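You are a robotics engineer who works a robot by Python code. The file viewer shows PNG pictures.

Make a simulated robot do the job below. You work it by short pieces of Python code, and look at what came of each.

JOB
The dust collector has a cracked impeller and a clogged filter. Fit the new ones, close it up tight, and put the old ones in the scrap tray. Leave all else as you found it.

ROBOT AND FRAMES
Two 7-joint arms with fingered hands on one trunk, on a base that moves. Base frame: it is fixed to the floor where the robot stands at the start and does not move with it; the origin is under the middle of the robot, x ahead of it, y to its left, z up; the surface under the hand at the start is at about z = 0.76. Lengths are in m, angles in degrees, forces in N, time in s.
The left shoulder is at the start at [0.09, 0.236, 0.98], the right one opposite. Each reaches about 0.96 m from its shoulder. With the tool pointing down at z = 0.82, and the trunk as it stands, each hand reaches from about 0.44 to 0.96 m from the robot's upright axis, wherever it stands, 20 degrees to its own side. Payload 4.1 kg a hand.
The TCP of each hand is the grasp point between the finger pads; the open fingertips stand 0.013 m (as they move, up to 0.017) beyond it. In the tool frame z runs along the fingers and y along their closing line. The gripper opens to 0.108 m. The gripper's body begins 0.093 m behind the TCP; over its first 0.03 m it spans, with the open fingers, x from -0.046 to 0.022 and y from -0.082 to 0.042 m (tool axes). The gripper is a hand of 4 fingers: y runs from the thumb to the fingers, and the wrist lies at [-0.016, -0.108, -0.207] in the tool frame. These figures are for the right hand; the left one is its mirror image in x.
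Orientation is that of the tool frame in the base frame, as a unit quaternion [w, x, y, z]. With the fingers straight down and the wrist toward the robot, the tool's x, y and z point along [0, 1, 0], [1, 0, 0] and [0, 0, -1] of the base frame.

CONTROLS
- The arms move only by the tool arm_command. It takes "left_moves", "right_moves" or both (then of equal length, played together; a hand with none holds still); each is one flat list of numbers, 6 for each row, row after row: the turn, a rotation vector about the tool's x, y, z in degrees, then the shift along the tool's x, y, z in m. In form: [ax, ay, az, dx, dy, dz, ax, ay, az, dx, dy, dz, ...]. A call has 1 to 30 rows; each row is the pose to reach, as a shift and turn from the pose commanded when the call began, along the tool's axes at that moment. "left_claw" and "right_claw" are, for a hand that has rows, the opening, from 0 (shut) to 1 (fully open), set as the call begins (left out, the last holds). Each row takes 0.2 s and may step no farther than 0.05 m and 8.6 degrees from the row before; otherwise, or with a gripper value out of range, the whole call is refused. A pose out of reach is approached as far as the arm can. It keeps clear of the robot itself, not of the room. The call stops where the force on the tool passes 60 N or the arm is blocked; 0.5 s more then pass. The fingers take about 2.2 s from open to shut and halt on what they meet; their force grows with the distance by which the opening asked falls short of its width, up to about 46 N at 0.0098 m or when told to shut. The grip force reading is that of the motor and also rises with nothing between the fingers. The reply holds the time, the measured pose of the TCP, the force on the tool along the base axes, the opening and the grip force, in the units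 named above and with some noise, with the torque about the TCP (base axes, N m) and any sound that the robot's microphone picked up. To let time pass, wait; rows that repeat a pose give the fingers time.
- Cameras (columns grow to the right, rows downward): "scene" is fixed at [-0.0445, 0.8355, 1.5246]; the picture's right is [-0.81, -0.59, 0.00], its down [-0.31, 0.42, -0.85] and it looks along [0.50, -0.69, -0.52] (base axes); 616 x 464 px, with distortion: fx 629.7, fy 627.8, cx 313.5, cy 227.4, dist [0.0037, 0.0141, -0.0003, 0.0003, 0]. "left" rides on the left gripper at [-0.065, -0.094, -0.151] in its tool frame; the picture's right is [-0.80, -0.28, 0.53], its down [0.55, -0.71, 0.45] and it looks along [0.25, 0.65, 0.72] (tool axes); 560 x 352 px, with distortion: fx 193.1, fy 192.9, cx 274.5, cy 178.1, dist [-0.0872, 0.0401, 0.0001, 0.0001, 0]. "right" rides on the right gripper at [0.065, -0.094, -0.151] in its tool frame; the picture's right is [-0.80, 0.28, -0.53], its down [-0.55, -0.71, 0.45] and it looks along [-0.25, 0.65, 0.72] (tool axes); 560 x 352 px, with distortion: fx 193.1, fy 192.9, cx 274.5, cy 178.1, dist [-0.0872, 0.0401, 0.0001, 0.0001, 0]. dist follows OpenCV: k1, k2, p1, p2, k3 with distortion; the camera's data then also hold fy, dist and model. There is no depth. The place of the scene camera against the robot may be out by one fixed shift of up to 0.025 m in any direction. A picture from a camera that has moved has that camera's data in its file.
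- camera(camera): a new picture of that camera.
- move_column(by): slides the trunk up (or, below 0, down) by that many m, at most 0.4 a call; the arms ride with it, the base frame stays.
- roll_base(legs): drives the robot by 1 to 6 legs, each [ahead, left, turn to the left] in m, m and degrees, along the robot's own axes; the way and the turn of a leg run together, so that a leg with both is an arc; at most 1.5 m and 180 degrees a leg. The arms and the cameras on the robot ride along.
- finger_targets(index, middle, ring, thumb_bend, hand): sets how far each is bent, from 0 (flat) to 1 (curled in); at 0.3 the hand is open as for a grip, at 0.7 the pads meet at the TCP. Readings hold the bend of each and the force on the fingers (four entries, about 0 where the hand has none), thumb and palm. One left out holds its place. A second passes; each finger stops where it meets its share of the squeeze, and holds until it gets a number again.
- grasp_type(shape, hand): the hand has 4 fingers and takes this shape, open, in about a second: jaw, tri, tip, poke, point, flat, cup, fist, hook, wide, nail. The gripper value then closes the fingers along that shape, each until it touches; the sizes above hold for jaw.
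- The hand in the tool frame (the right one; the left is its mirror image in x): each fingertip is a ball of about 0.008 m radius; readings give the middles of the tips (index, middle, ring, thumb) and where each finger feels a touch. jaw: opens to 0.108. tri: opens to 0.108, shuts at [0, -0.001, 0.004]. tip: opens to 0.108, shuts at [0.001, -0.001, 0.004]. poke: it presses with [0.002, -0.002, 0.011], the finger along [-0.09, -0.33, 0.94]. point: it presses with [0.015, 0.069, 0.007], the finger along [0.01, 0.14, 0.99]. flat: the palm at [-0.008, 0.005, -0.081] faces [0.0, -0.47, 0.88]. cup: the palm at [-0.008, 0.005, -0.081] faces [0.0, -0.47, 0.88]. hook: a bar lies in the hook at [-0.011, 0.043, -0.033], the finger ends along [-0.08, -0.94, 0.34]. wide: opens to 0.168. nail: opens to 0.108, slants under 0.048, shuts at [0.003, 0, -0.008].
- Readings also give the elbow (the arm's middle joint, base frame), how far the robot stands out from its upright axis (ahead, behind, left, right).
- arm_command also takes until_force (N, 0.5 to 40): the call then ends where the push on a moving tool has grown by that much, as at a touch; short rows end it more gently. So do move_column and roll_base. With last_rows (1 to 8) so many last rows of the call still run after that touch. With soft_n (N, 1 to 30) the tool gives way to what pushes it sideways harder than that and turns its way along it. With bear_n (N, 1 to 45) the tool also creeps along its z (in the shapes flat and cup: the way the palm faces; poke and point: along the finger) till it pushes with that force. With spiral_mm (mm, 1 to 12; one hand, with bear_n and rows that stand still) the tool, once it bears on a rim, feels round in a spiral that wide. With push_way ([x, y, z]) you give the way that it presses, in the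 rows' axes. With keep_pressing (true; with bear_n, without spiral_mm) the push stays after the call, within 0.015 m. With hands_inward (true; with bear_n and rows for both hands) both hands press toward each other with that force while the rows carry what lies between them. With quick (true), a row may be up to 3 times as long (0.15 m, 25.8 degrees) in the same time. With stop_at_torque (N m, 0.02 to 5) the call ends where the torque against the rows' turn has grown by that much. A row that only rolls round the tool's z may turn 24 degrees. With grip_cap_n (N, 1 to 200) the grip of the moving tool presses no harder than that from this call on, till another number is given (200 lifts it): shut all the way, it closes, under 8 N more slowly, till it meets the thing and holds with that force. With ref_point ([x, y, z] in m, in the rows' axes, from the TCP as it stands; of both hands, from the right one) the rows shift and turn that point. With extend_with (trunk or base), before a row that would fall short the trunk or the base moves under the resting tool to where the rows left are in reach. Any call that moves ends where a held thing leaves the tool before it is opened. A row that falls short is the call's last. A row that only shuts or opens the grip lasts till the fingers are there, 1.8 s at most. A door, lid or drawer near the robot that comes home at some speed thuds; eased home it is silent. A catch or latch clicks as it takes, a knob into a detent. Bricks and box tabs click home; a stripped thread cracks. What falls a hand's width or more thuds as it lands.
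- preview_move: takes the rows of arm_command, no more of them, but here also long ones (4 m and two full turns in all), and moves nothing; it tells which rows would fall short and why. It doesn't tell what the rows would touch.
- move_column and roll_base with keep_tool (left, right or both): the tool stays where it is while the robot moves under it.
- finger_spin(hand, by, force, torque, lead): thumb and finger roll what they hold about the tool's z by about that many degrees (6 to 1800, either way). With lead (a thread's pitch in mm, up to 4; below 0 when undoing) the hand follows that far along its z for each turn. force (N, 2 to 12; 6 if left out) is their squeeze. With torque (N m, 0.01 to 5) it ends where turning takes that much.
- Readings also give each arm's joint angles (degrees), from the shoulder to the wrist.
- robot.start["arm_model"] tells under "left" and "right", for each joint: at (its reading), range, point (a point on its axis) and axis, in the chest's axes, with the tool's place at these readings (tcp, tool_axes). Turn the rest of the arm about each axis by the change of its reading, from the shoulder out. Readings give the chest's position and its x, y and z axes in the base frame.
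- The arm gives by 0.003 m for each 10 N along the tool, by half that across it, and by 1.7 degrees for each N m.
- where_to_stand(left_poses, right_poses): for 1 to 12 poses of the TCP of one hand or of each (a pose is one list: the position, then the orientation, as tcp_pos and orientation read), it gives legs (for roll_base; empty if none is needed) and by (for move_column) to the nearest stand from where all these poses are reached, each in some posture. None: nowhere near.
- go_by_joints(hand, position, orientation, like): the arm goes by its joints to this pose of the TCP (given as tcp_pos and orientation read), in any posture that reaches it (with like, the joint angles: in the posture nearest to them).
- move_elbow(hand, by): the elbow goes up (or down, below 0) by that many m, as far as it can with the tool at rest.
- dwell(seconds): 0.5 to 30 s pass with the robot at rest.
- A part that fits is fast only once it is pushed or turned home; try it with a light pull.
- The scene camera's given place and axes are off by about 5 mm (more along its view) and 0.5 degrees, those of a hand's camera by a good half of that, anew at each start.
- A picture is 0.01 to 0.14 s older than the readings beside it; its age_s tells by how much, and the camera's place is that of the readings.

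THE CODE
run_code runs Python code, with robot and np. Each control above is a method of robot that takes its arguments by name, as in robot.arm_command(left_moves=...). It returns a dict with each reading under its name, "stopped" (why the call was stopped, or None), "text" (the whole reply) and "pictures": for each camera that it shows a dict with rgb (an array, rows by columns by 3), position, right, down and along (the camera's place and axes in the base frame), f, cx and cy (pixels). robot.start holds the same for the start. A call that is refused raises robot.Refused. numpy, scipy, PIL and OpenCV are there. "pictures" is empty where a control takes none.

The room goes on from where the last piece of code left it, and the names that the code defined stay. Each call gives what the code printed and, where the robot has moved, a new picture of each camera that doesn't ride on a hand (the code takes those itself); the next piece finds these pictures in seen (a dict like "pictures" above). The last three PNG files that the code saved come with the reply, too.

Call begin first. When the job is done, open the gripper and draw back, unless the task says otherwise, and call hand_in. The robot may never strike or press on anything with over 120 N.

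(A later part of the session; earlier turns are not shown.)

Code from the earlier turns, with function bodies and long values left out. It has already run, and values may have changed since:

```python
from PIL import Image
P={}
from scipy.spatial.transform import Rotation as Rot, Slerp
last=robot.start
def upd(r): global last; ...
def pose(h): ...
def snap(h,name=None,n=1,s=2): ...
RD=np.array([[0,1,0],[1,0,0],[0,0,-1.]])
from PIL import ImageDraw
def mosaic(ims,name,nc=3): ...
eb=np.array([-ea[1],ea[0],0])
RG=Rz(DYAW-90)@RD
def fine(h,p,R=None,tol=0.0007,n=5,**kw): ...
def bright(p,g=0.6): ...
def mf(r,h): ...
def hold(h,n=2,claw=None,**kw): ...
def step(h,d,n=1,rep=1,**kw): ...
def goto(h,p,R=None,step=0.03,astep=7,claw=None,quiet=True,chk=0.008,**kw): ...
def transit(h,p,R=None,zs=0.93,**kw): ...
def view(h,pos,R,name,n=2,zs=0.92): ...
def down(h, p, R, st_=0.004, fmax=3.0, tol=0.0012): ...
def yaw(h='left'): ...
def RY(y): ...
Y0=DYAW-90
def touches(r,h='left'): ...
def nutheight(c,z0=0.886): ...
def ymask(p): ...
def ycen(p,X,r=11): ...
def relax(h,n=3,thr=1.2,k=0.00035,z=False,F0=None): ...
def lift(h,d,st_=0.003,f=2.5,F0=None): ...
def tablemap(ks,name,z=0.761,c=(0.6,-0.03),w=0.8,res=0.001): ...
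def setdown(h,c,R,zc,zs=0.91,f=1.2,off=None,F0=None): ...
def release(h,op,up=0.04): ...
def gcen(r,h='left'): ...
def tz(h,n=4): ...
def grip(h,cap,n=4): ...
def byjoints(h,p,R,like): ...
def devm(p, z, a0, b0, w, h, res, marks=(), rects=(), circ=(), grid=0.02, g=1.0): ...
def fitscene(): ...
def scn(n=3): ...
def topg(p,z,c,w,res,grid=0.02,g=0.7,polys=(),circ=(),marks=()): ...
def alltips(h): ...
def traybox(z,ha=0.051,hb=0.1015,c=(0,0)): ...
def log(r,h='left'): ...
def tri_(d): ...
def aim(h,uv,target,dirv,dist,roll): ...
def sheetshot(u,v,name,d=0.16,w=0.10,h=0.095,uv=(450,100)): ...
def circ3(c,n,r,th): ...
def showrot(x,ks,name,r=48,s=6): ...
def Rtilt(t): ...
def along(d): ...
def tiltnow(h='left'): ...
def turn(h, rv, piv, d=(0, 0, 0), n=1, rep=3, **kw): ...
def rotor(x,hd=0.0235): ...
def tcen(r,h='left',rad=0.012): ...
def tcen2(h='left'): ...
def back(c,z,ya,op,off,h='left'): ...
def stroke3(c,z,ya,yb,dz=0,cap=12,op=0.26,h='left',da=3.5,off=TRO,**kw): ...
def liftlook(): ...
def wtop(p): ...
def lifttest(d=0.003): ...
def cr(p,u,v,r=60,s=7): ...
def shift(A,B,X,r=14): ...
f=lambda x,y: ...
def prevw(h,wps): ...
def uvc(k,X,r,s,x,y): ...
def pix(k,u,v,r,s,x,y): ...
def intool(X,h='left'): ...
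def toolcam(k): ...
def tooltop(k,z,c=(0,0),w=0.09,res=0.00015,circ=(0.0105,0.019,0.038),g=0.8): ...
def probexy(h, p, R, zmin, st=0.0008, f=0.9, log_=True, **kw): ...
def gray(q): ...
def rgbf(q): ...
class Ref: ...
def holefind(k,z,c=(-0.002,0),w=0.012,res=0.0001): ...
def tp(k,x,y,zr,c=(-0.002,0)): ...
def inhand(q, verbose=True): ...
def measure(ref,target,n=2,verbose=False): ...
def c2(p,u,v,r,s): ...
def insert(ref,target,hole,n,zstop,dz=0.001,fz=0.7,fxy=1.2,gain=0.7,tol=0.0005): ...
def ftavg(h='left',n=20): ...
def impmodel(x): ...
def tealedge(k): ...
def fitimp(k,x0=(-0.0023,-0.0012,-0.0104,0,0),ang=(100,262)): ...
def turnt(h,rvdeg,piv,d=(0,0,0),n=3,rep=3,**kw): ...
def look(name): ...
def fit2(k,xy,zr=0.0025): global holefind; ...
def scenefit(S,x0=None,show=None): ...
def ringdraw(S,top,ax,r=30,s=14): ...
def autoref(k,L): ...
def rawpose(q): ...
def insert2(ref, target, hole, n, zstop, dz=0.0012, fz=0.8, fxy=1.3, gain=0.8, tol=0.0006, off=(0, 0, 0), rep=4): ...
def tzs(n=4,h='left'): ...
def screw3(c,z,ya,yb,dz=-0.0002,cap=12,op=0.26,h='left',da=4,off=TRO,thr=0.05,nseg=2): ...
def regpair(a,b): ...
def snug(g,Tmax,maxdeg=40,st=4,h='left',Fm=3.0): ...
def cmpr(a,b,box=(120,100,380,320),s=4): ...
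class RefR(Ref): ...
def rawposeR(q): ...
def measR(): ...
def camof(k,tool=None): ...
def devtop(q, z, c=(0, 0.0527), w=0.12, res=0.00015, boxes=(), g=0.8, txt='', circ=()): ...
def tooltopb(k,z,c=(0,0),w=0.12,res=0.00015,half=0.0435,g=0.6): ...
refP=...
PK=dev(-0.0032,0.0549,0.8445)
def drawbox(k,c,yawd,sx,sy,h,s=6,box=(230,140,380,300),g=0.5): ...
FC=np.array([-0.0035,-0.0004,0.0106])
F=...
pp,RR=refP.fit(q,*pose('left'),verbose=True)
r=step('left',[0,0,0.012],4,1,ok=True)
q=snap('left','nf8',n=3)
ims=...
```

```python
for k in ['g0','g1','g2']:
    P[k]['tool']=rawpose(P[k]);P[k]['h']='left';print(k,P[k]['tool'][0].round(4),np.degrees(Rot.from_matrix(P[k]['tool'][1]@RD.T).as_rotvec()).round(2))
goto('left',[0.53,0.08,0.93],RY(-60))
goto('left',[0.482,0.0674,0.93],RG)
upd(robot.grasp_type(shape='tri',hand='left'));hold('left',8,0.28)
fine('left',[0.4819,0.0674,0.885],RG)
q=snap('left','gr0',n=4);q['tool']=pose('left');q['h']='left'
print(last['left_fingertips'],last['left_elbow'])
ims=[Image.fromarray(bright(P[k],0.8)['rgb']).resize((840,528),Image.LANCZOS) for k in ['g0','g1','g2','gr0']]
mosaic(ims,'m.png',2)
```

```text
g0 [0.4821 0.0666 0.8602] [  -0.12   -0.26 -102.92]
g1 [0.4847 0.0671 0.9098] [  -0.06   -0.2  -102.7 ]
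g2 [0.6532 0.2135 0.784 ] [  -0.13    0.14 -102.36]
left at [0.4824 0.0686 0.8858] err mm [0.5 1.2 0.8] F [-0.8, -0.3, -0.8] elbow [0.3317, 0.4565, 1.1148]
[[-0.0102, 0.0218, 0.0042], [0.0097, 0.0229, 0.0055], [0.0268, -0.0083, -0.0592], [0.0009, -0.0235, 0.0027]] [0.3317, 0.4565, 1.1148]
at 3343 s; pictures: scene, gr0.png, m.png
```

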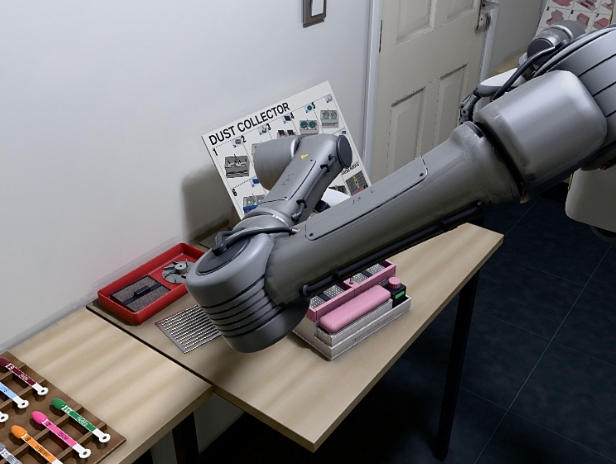

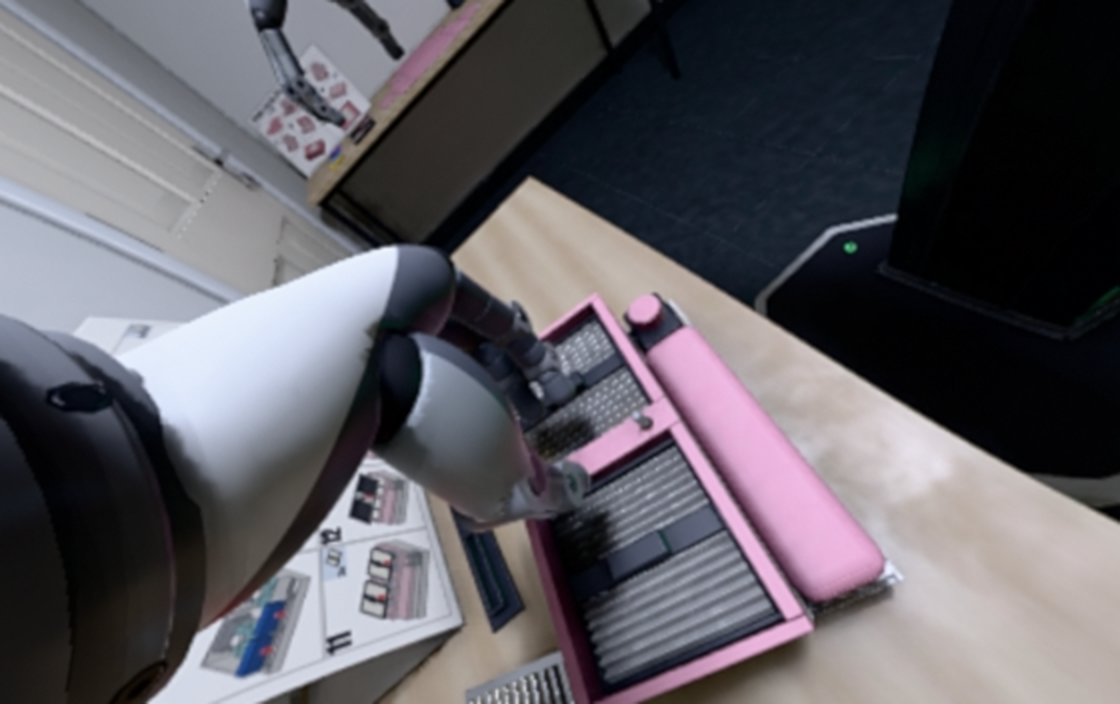

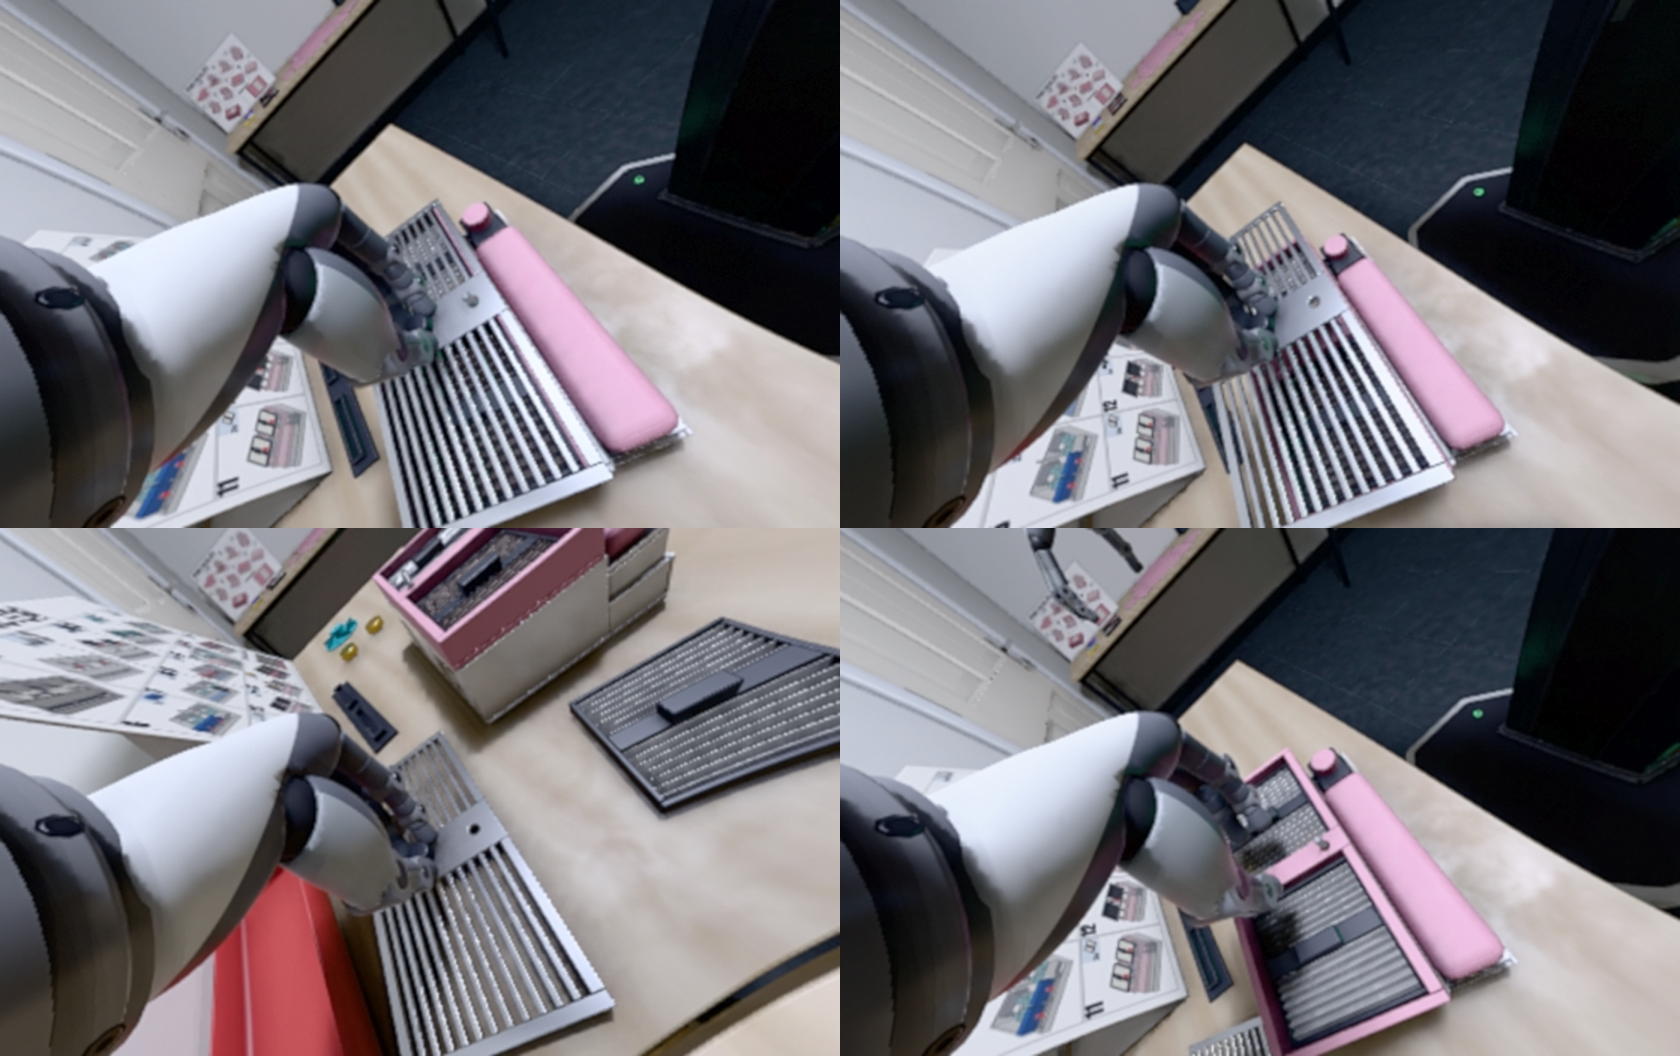

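```python
RG1=RY(Y0+1.0)
fine('left',[0.4819,0.0674,0.874],RG1)
q=snap('left','gr1',n=5);q['tool']=pose('left');q['h']='left'
RGR=RY(-102.4)
transit('left',[0.6548,0.2148,0.83],RGR,zs=0.92)
fine('left',[0.6548,0.2148,0.80],RGR)
q=snap('left','gr2',n=4);q['tool']=pose('left');q['h']='left'
print(last['left_elbow'])
def tt(k,z,w=0.24,res=0.0003,g=0.8,c=(0,0),circ=()):
    im=tooltop(k,z,c=c,w=w,res=res,circ=(),g=g);d=ImageDraw.Draw(im);m=w/2/res
    for (x,y,r) in circ:
        u=m-(x-c[0])/res;v=m-(y-c[1])/res;d.ellipse([u-r/res,v-r/res,u+r/res,v+r/res],outline=(0,255,0))
    return im
z2=P['gr2']['tool'][0][2]
H=[(-0.036,-0.001,0.0035),(0.036,-0.001,0.0035),(0,-0.001,0.008)]
mosaic([tt('g0',0.0125,circ=H),tt('gr2',z2-0.7638,circ=H),tt('gr1',P['gr1']['tool'][0][2]-0.857,w=0.12,res=0.00015,circ=H),tt('gr2',z2-0.775,w=0.12,res=0.00015,circ=H)],'m.png',2)
```

```text
left at [0.4813 0.0667 0.8751] err mm [-0.6 -0.7  1.1] F [-0.7, 0.6, -1.0] elbow [0.3259, 0.4556, 1.1047]
left at [0.6545 0.2136 0.799 ] err mm [-0.3 -1.2 -1. ] F [-0.1, 0.8, 0.8] elbow [0.379, 0.406, 1.119]
[0.379, 0.406, 1.119]
at 3355 s; pictures: scene, gr1.png, gr2.png, m.png
```

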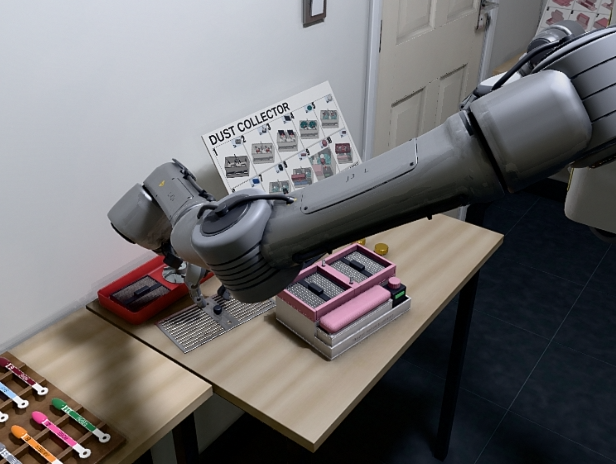

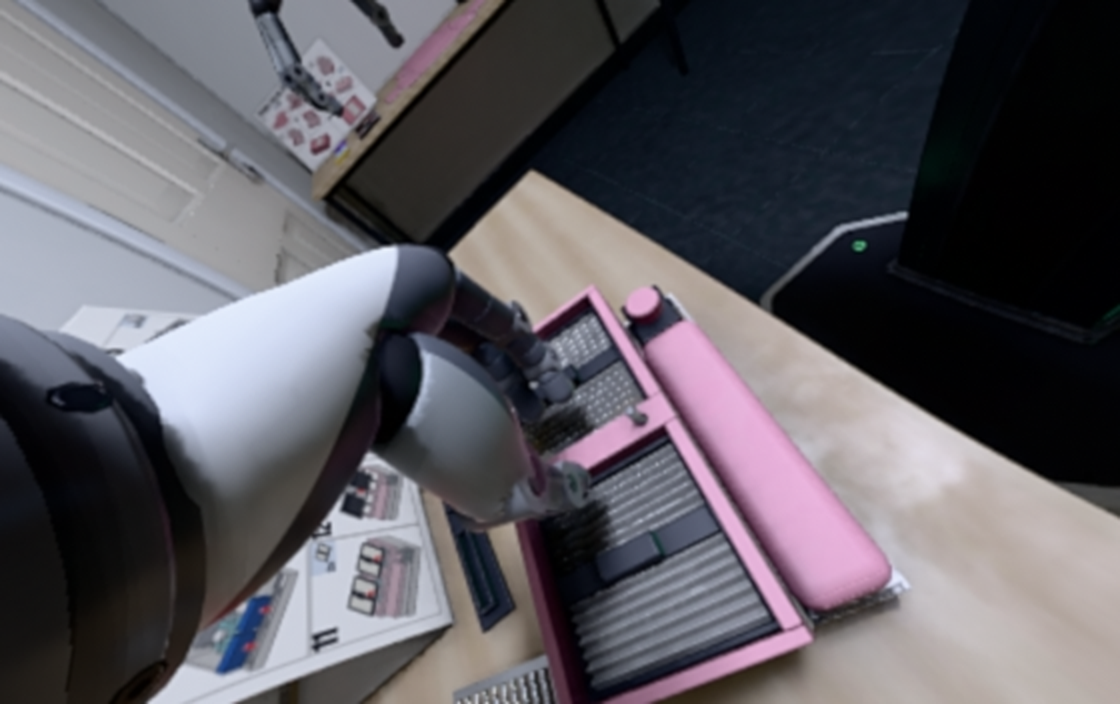

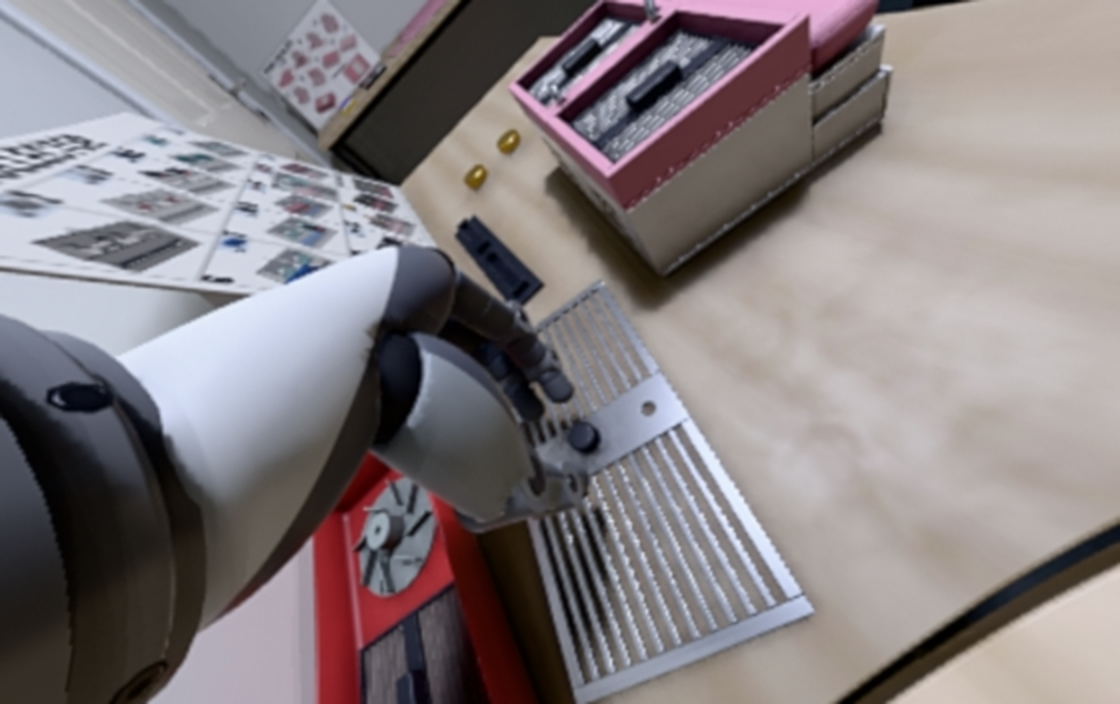

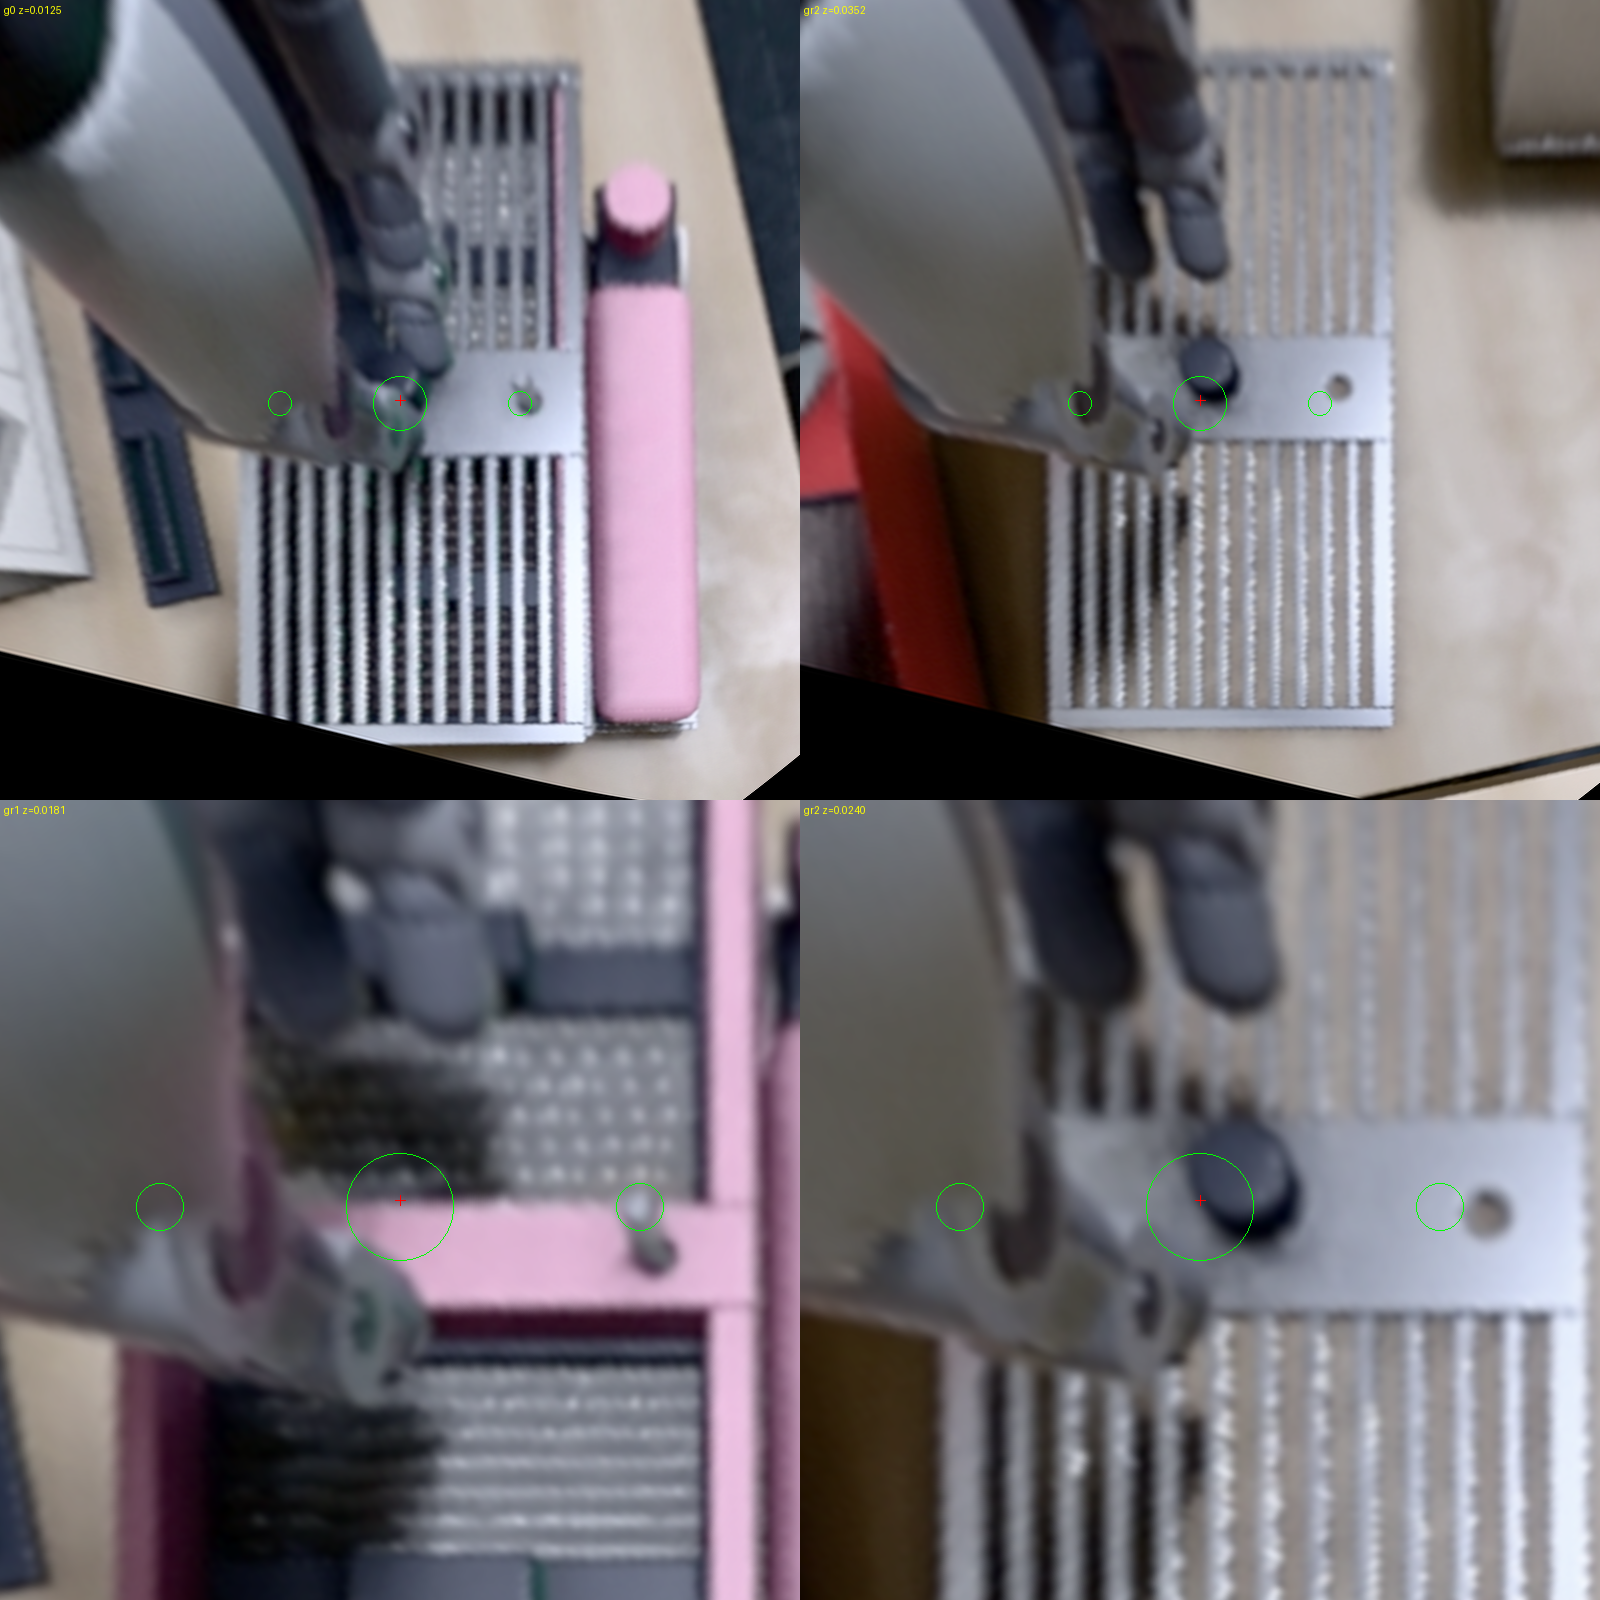

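```python
p0,R0=pose('left');tg=p0+R0@np.array([-0.003,0.0045,0]);print(tg)
fine('left',[tg[0],tg[1],0.79],RGR)
down('left',[tg[0],tg[1],0.780],RGR,st_=0.003)
q=snap('left','gr3',n=4);q['tool']=pose('left');q['h']='left';print(q['tool'][0],rawpose(q)[0])
z2=(P['gr3']['tool'][0][2]+rawpose(q)[0][2])/2
H=[(-0.0387,-0.0006,0.0035),(-0.0027,-0.0006,0.008)]
mosaic([tt('g0',0.0125,w=0.12,res=0.00015,circ=H),tt('gr3',z2-0.7638,w=0.12,res=0.00015,circ=H)],'m.png',2)
```

```text
[0.6506 0.2099 0.799 ]
left at [0.6518 0.2098 0.7897] err mm [ 1.2 -0.1 -0.3] F [0.0, -0.3, 0.5] elbow [0.3763, 0.403, 1.1167]
[0.6498 0.21   0.7792] [0.6509 0.2098 0.7802]
at 3362 s; pictures: scene, gr3.png, m.png
```

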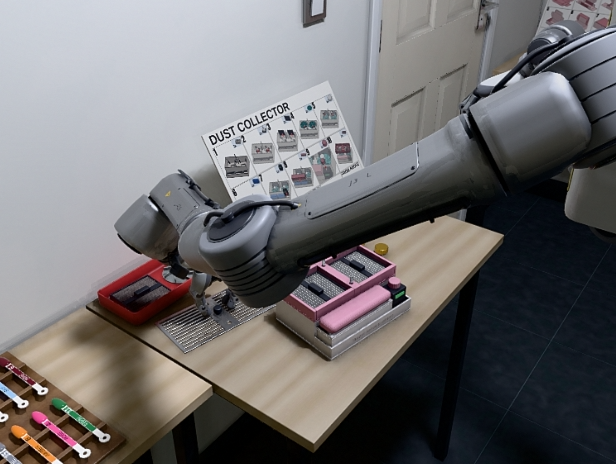

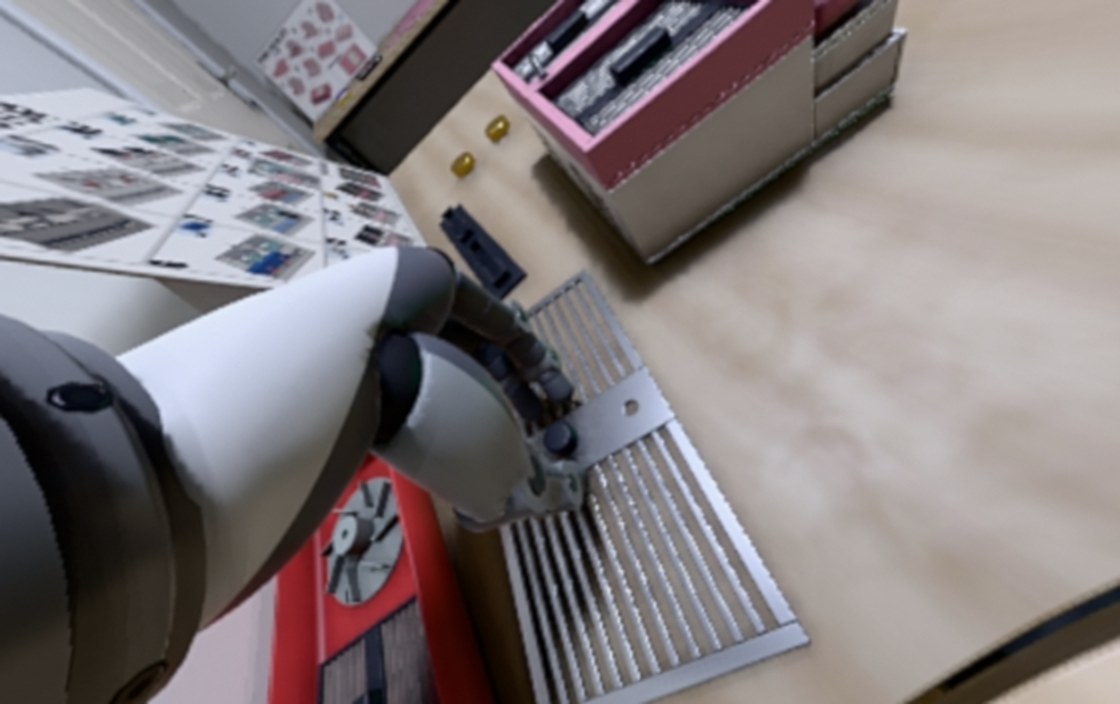

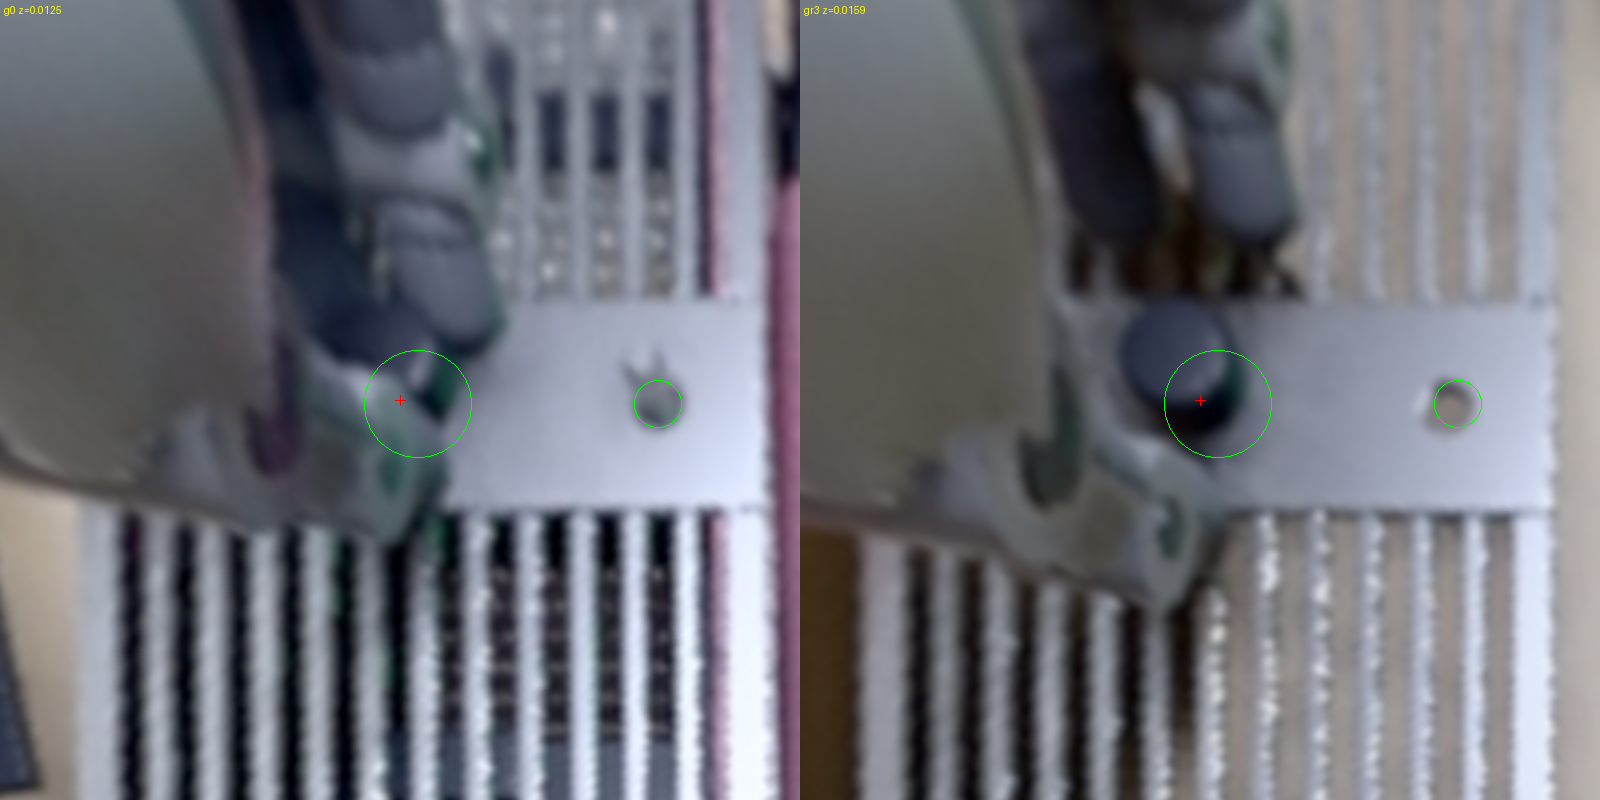

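```python
tg2=np.array([0.6504,0.2099,0.775])
probexy('left',tg2,RGR,0.773,st=0.0008,f=0.9)
r=step('left',[0,0,0.0008],1,2,ok=True);log(r)
F0=mf(hold('left',4,ok=True),'left')
r=grip('left',12,6);log(r);print(r['left_fingertips'],r['left_touch'])
q=snap('left','gr4',n=3);q['tool']=pose('left');q['h']='left'
r=step('left',[0,0,0.02],4,3,ok=True);log(r);print(r['left_fingertips'],r['left_touch'],r['time'])
q=snap('left','gr5',n=4);q['tool']=pose('left');q['h']='left'
mosaic([tt('gr4',0.0125,circ=H),tt('gr5',0.0125,circ=H),tt('gr4',0.0125,w=0.12,res=0.00015,circ=H),tt('gr5',0.0125,w=0.12,res=0.00015,circ=H)],'m.png',2)
```

```text
[0.65, 0.2085, 0.7809] [-0.   0.  -0.2] [0.0, 0.0, 0.0, 0.0, 0.1, 0.0]
   [0.6507, 0.2104, 0.7782] [-0.3 -0.  -0.2] [0.1, 0.0, 0.0, 0.0, 0.1, 0.0]
   [0.6513, 0.2099, 0.7762] [ 0.2  0.2 -0.2] [0.0, 0.0, 0.1, 0.0, 0.0, 0.0]
   [0.6519, 0.2096, 0.7767] [ 0.   0.1 -0.2] [0.1, 0.0, 0.1, 0.0, 0.0, 0.0]
   [0.6518, 0.2099, 0.7762] [0.4 0.  1.1] [0.1, 0.1, 0.0, 0.0, 1.7, 0.0]
yaw -102.2 tcp [0.6492 0.209  0.7768] mid [0.6453 0.2098 0.7736] mid_t [-4.   0.   3.2] w 0.0285 ff [0.0, 0.0, 0.1] 0.0 F [ 0.3 -0.3  0.1] T [0.04, -0.02, 0.04]
yaw -102.2 tcp [0.6493 0.209  0.7769] mid [0.6452 0.2124 0.7736] mid_t [-4.8 -2.4  3.4] w 0.006 ff [4.0, 6.8, 0.0] 8.2 F [0.  0.1 0.2] T [0.0, 0.01, -0.01]
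[[-0.0099, 0.0079, 0.0036], [0.0099, 0.0113, 0.0049], [0.0274, -0.0061, -0.0706], [0.0004, -0.0128, 0.0031]] [[-0.0051, 0.0053, 0.004], [0.0068, 0.0068, 0.0046], None, [0.0008, -0.0076, 0.0028]]
yaw -102.2 tcp [0.6499 0.2091 0.795 ] mid [0.6454 0.2123 0.7917] mid_t [-5.1 -2.2  3.4] w 0.0063 ff [4.3, 8.7, 0.0] 10.8 F [-0.3 -0.2 -0.7] T [0.01, 0.01, 0.0]
[[-0.0099, 0.0079, 0.0036], [0.0094, 0.0107, 0.0055], [0.0272, -0.004, -0.0713], [-0.0002, -0.0122, 0.0031]] [[-0.0057, 0.0051, 0.0043], [0.0063, 0.0075, 0.0053], None, [0.0004, -0.0073, 0.0033]] 3373.7
at 3374 s; pictures: scene, gr4.png, gr5.png, m.png
```

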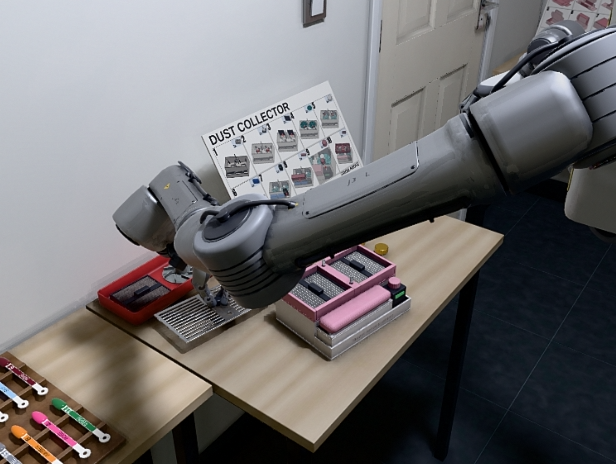

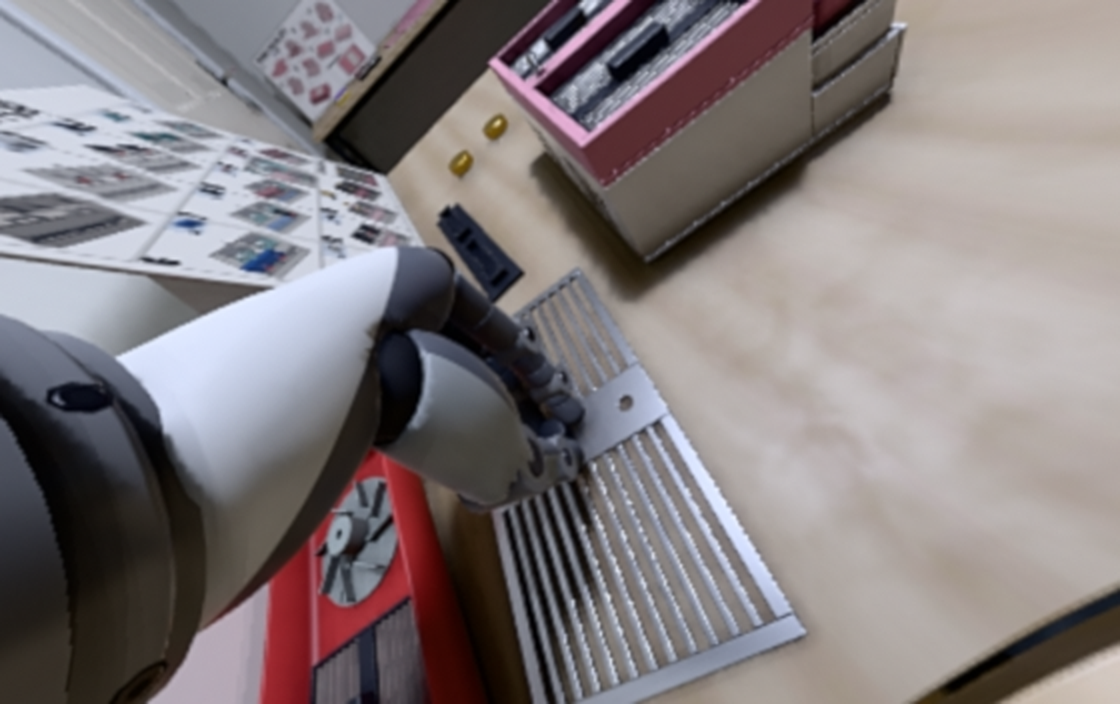

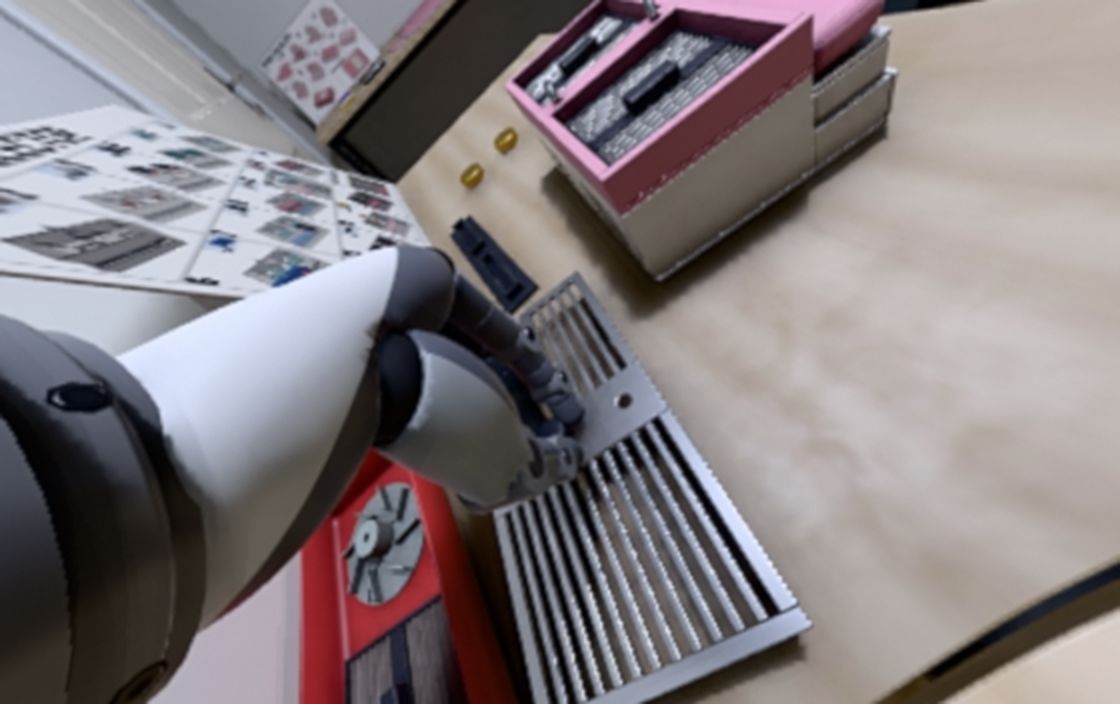

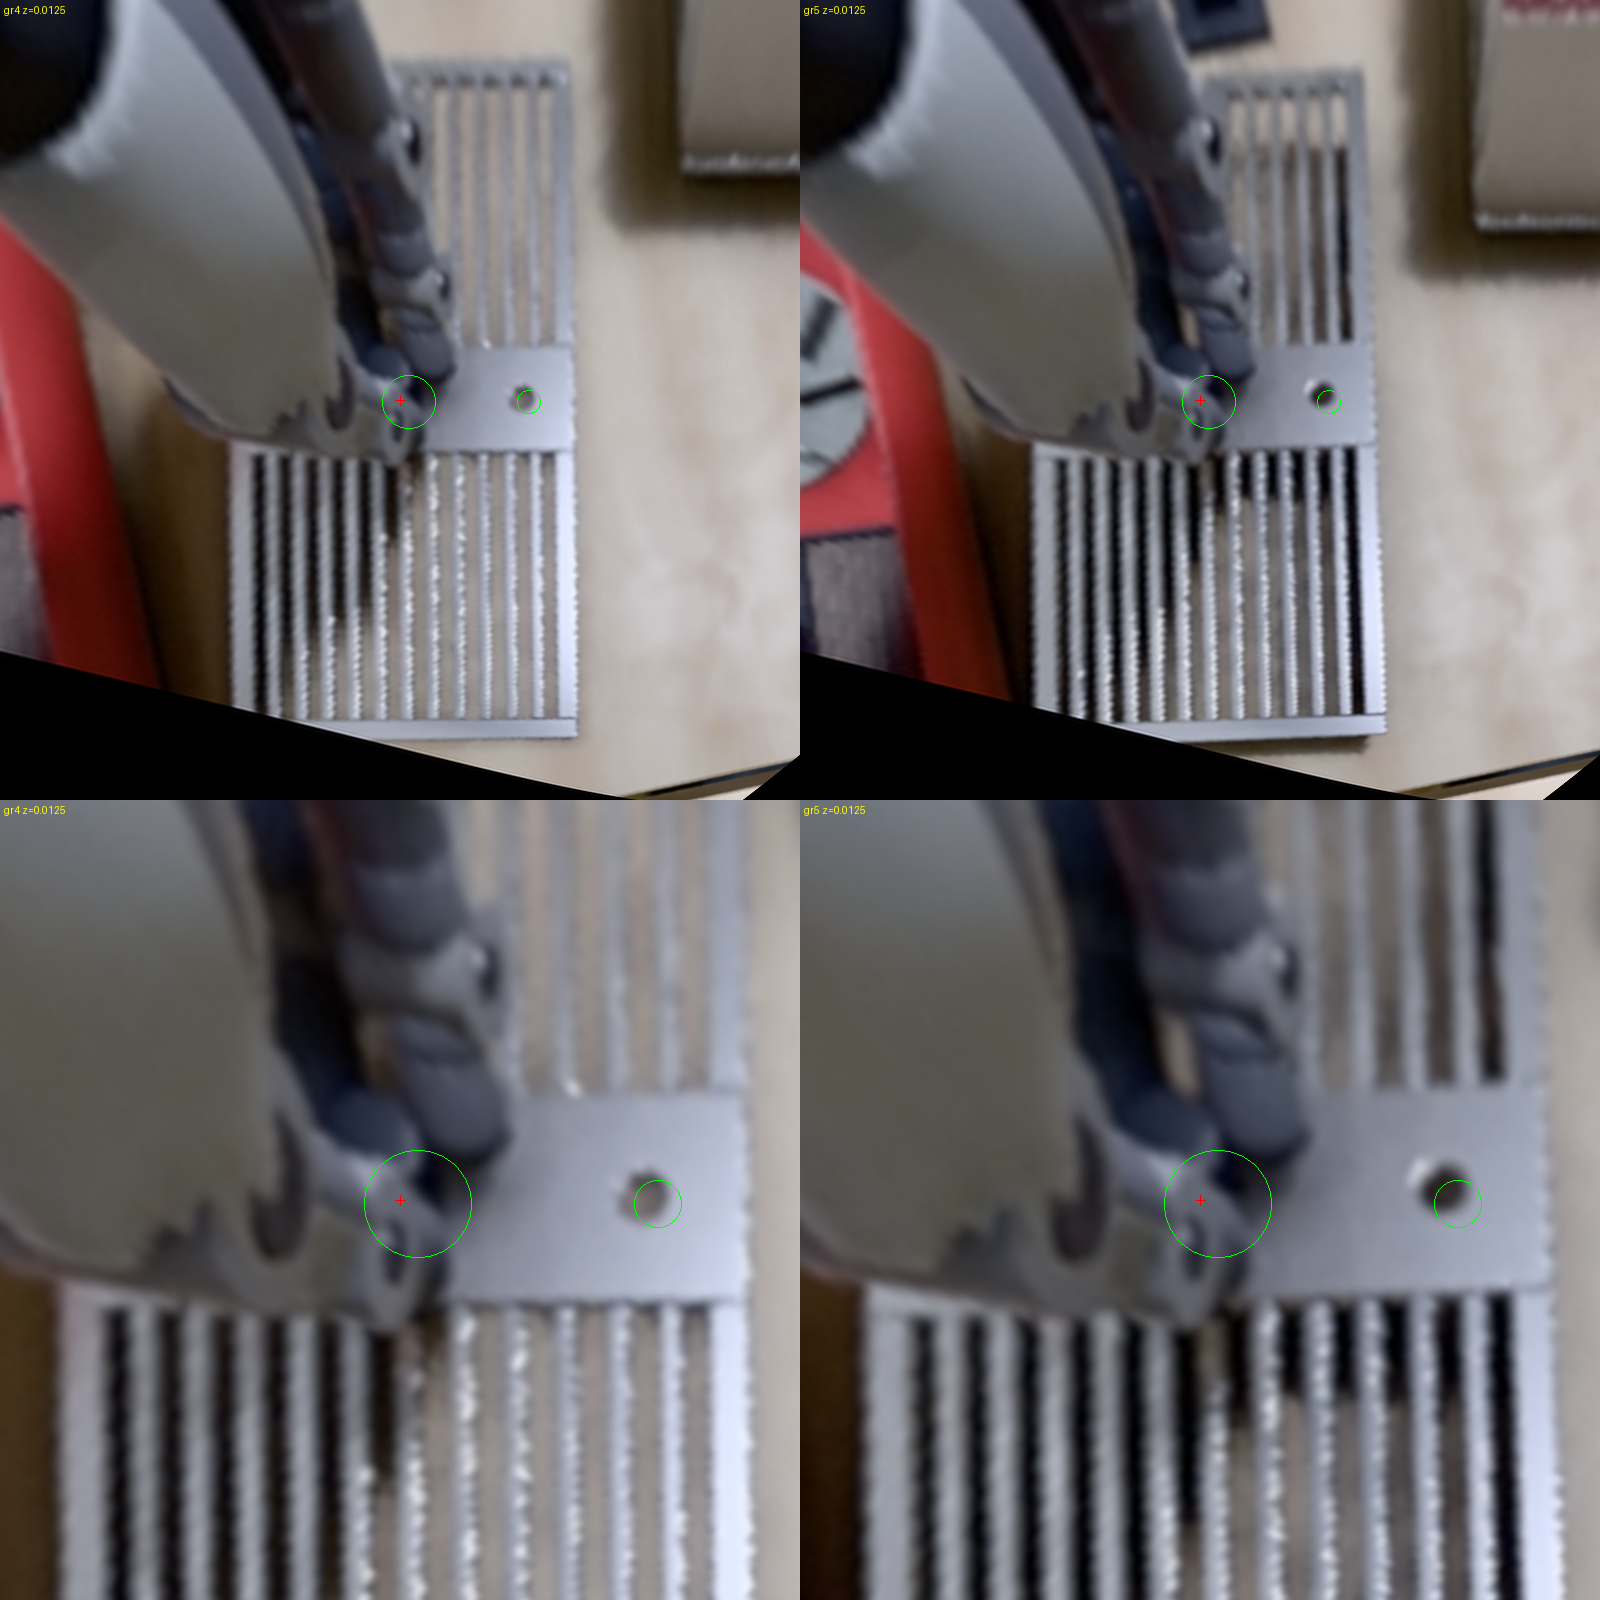

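```python
refG=Ref('gr1',[(643,305,0.838,0.013),(820,598,0.823,0.008),(882,575,0.823,0.008),(660,342,0.823,0.007),(690,326,0.823,0.007),(899,583,0.80,0.008),(486,618,0.763,0.010),(440,615,0.775,0.012)])
pg,Rg=P['gr1']['tool']
STUD=pg+Rg@np.array([-0.0361,-0.0012,pg[2]-0.857]);print(STUD)
HOLE=np.array([-0.0363,0.0020,0.0153])
yg=np.degrees(Rot.from_matrix(Rg@RD.T).as_rotvec())[2];print(yg)
RI=RY(yg-2.8)
pt=STUD+[0,0,0.006]-RI@HOLE;print(pt)
p0,R0=pose('left')
goto('left',[p0[0],p0[1],0.905],R0,step=0.02)
goto('left',[pt[0],pt[1],0.905],RI,step=0.022)
r=goto('left',pt,RI,step=0.01);log(r);print(r['time'],r['left_fingertips'],r['left_touch'])
q=snap('left','gr6',n=4);q['tool']=pose('left');q['h']='left'
pp,RR=refG.fit(q,*pose('left'),verbose=True);print(pp,np.degrees(Rot.from_matrix(RR@RD.T).as_rotvec()),'err',((STUD-(pp+RR@HOLE))*1000).round(1))
H=[(HOLE[0],HOLE[1],0.0035)]
mosaic([tt('gr6',0.0125,circ=H),tt('gr6',0.0125,w=0.12,res=0.00015,circ=H)],'m.png',2)
```

```text
[0.4462 0.075  0.857 ]
-101.47815919190006
[0.4818 0.068  0.8783]
yaw -104.5 tcp [0.4823 0.0689 0.8792] mid [0.4789 0.0734 0.8761] mid_t [-4.4 -3.5  3.2] w 0.0068 ff [5.2, 10.0, 0.0] 10.8 F [-0.3 -0.6 -0.5] T [0.0, 0.0, -0.01]
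3379.6 [[-0.0093, 0.0068, 0.0045], [0.0102, 0.0113, 0.004], [0.0272, -0.004, -0.0713], [0.0004, -0.0138, 0.0018]] [[-0.0049, 0.0056, 0.0038], [0.0071, 0.0071, 0.0036], None, [0.0012, -0.0065, 0.0027]]
  n 8 of 8 res px [0.22 0.06 0.32 0.35 0.2  0.07 0.1  0.03] ncc [0.99, 0.98, 0.98, 1.0, 0.98, 0.98, 0.99, 1.0] dp [-1.4 -1.8  1.4] dr [-0.01 -0.03  0.05]
[0.4809 0.0671 0.8806] [   0.4869    0.2471 -104.4222] err [ 0.9  0.7 -8.2]
at 3380 s; pictures: scene, gr6.png, m.png
```

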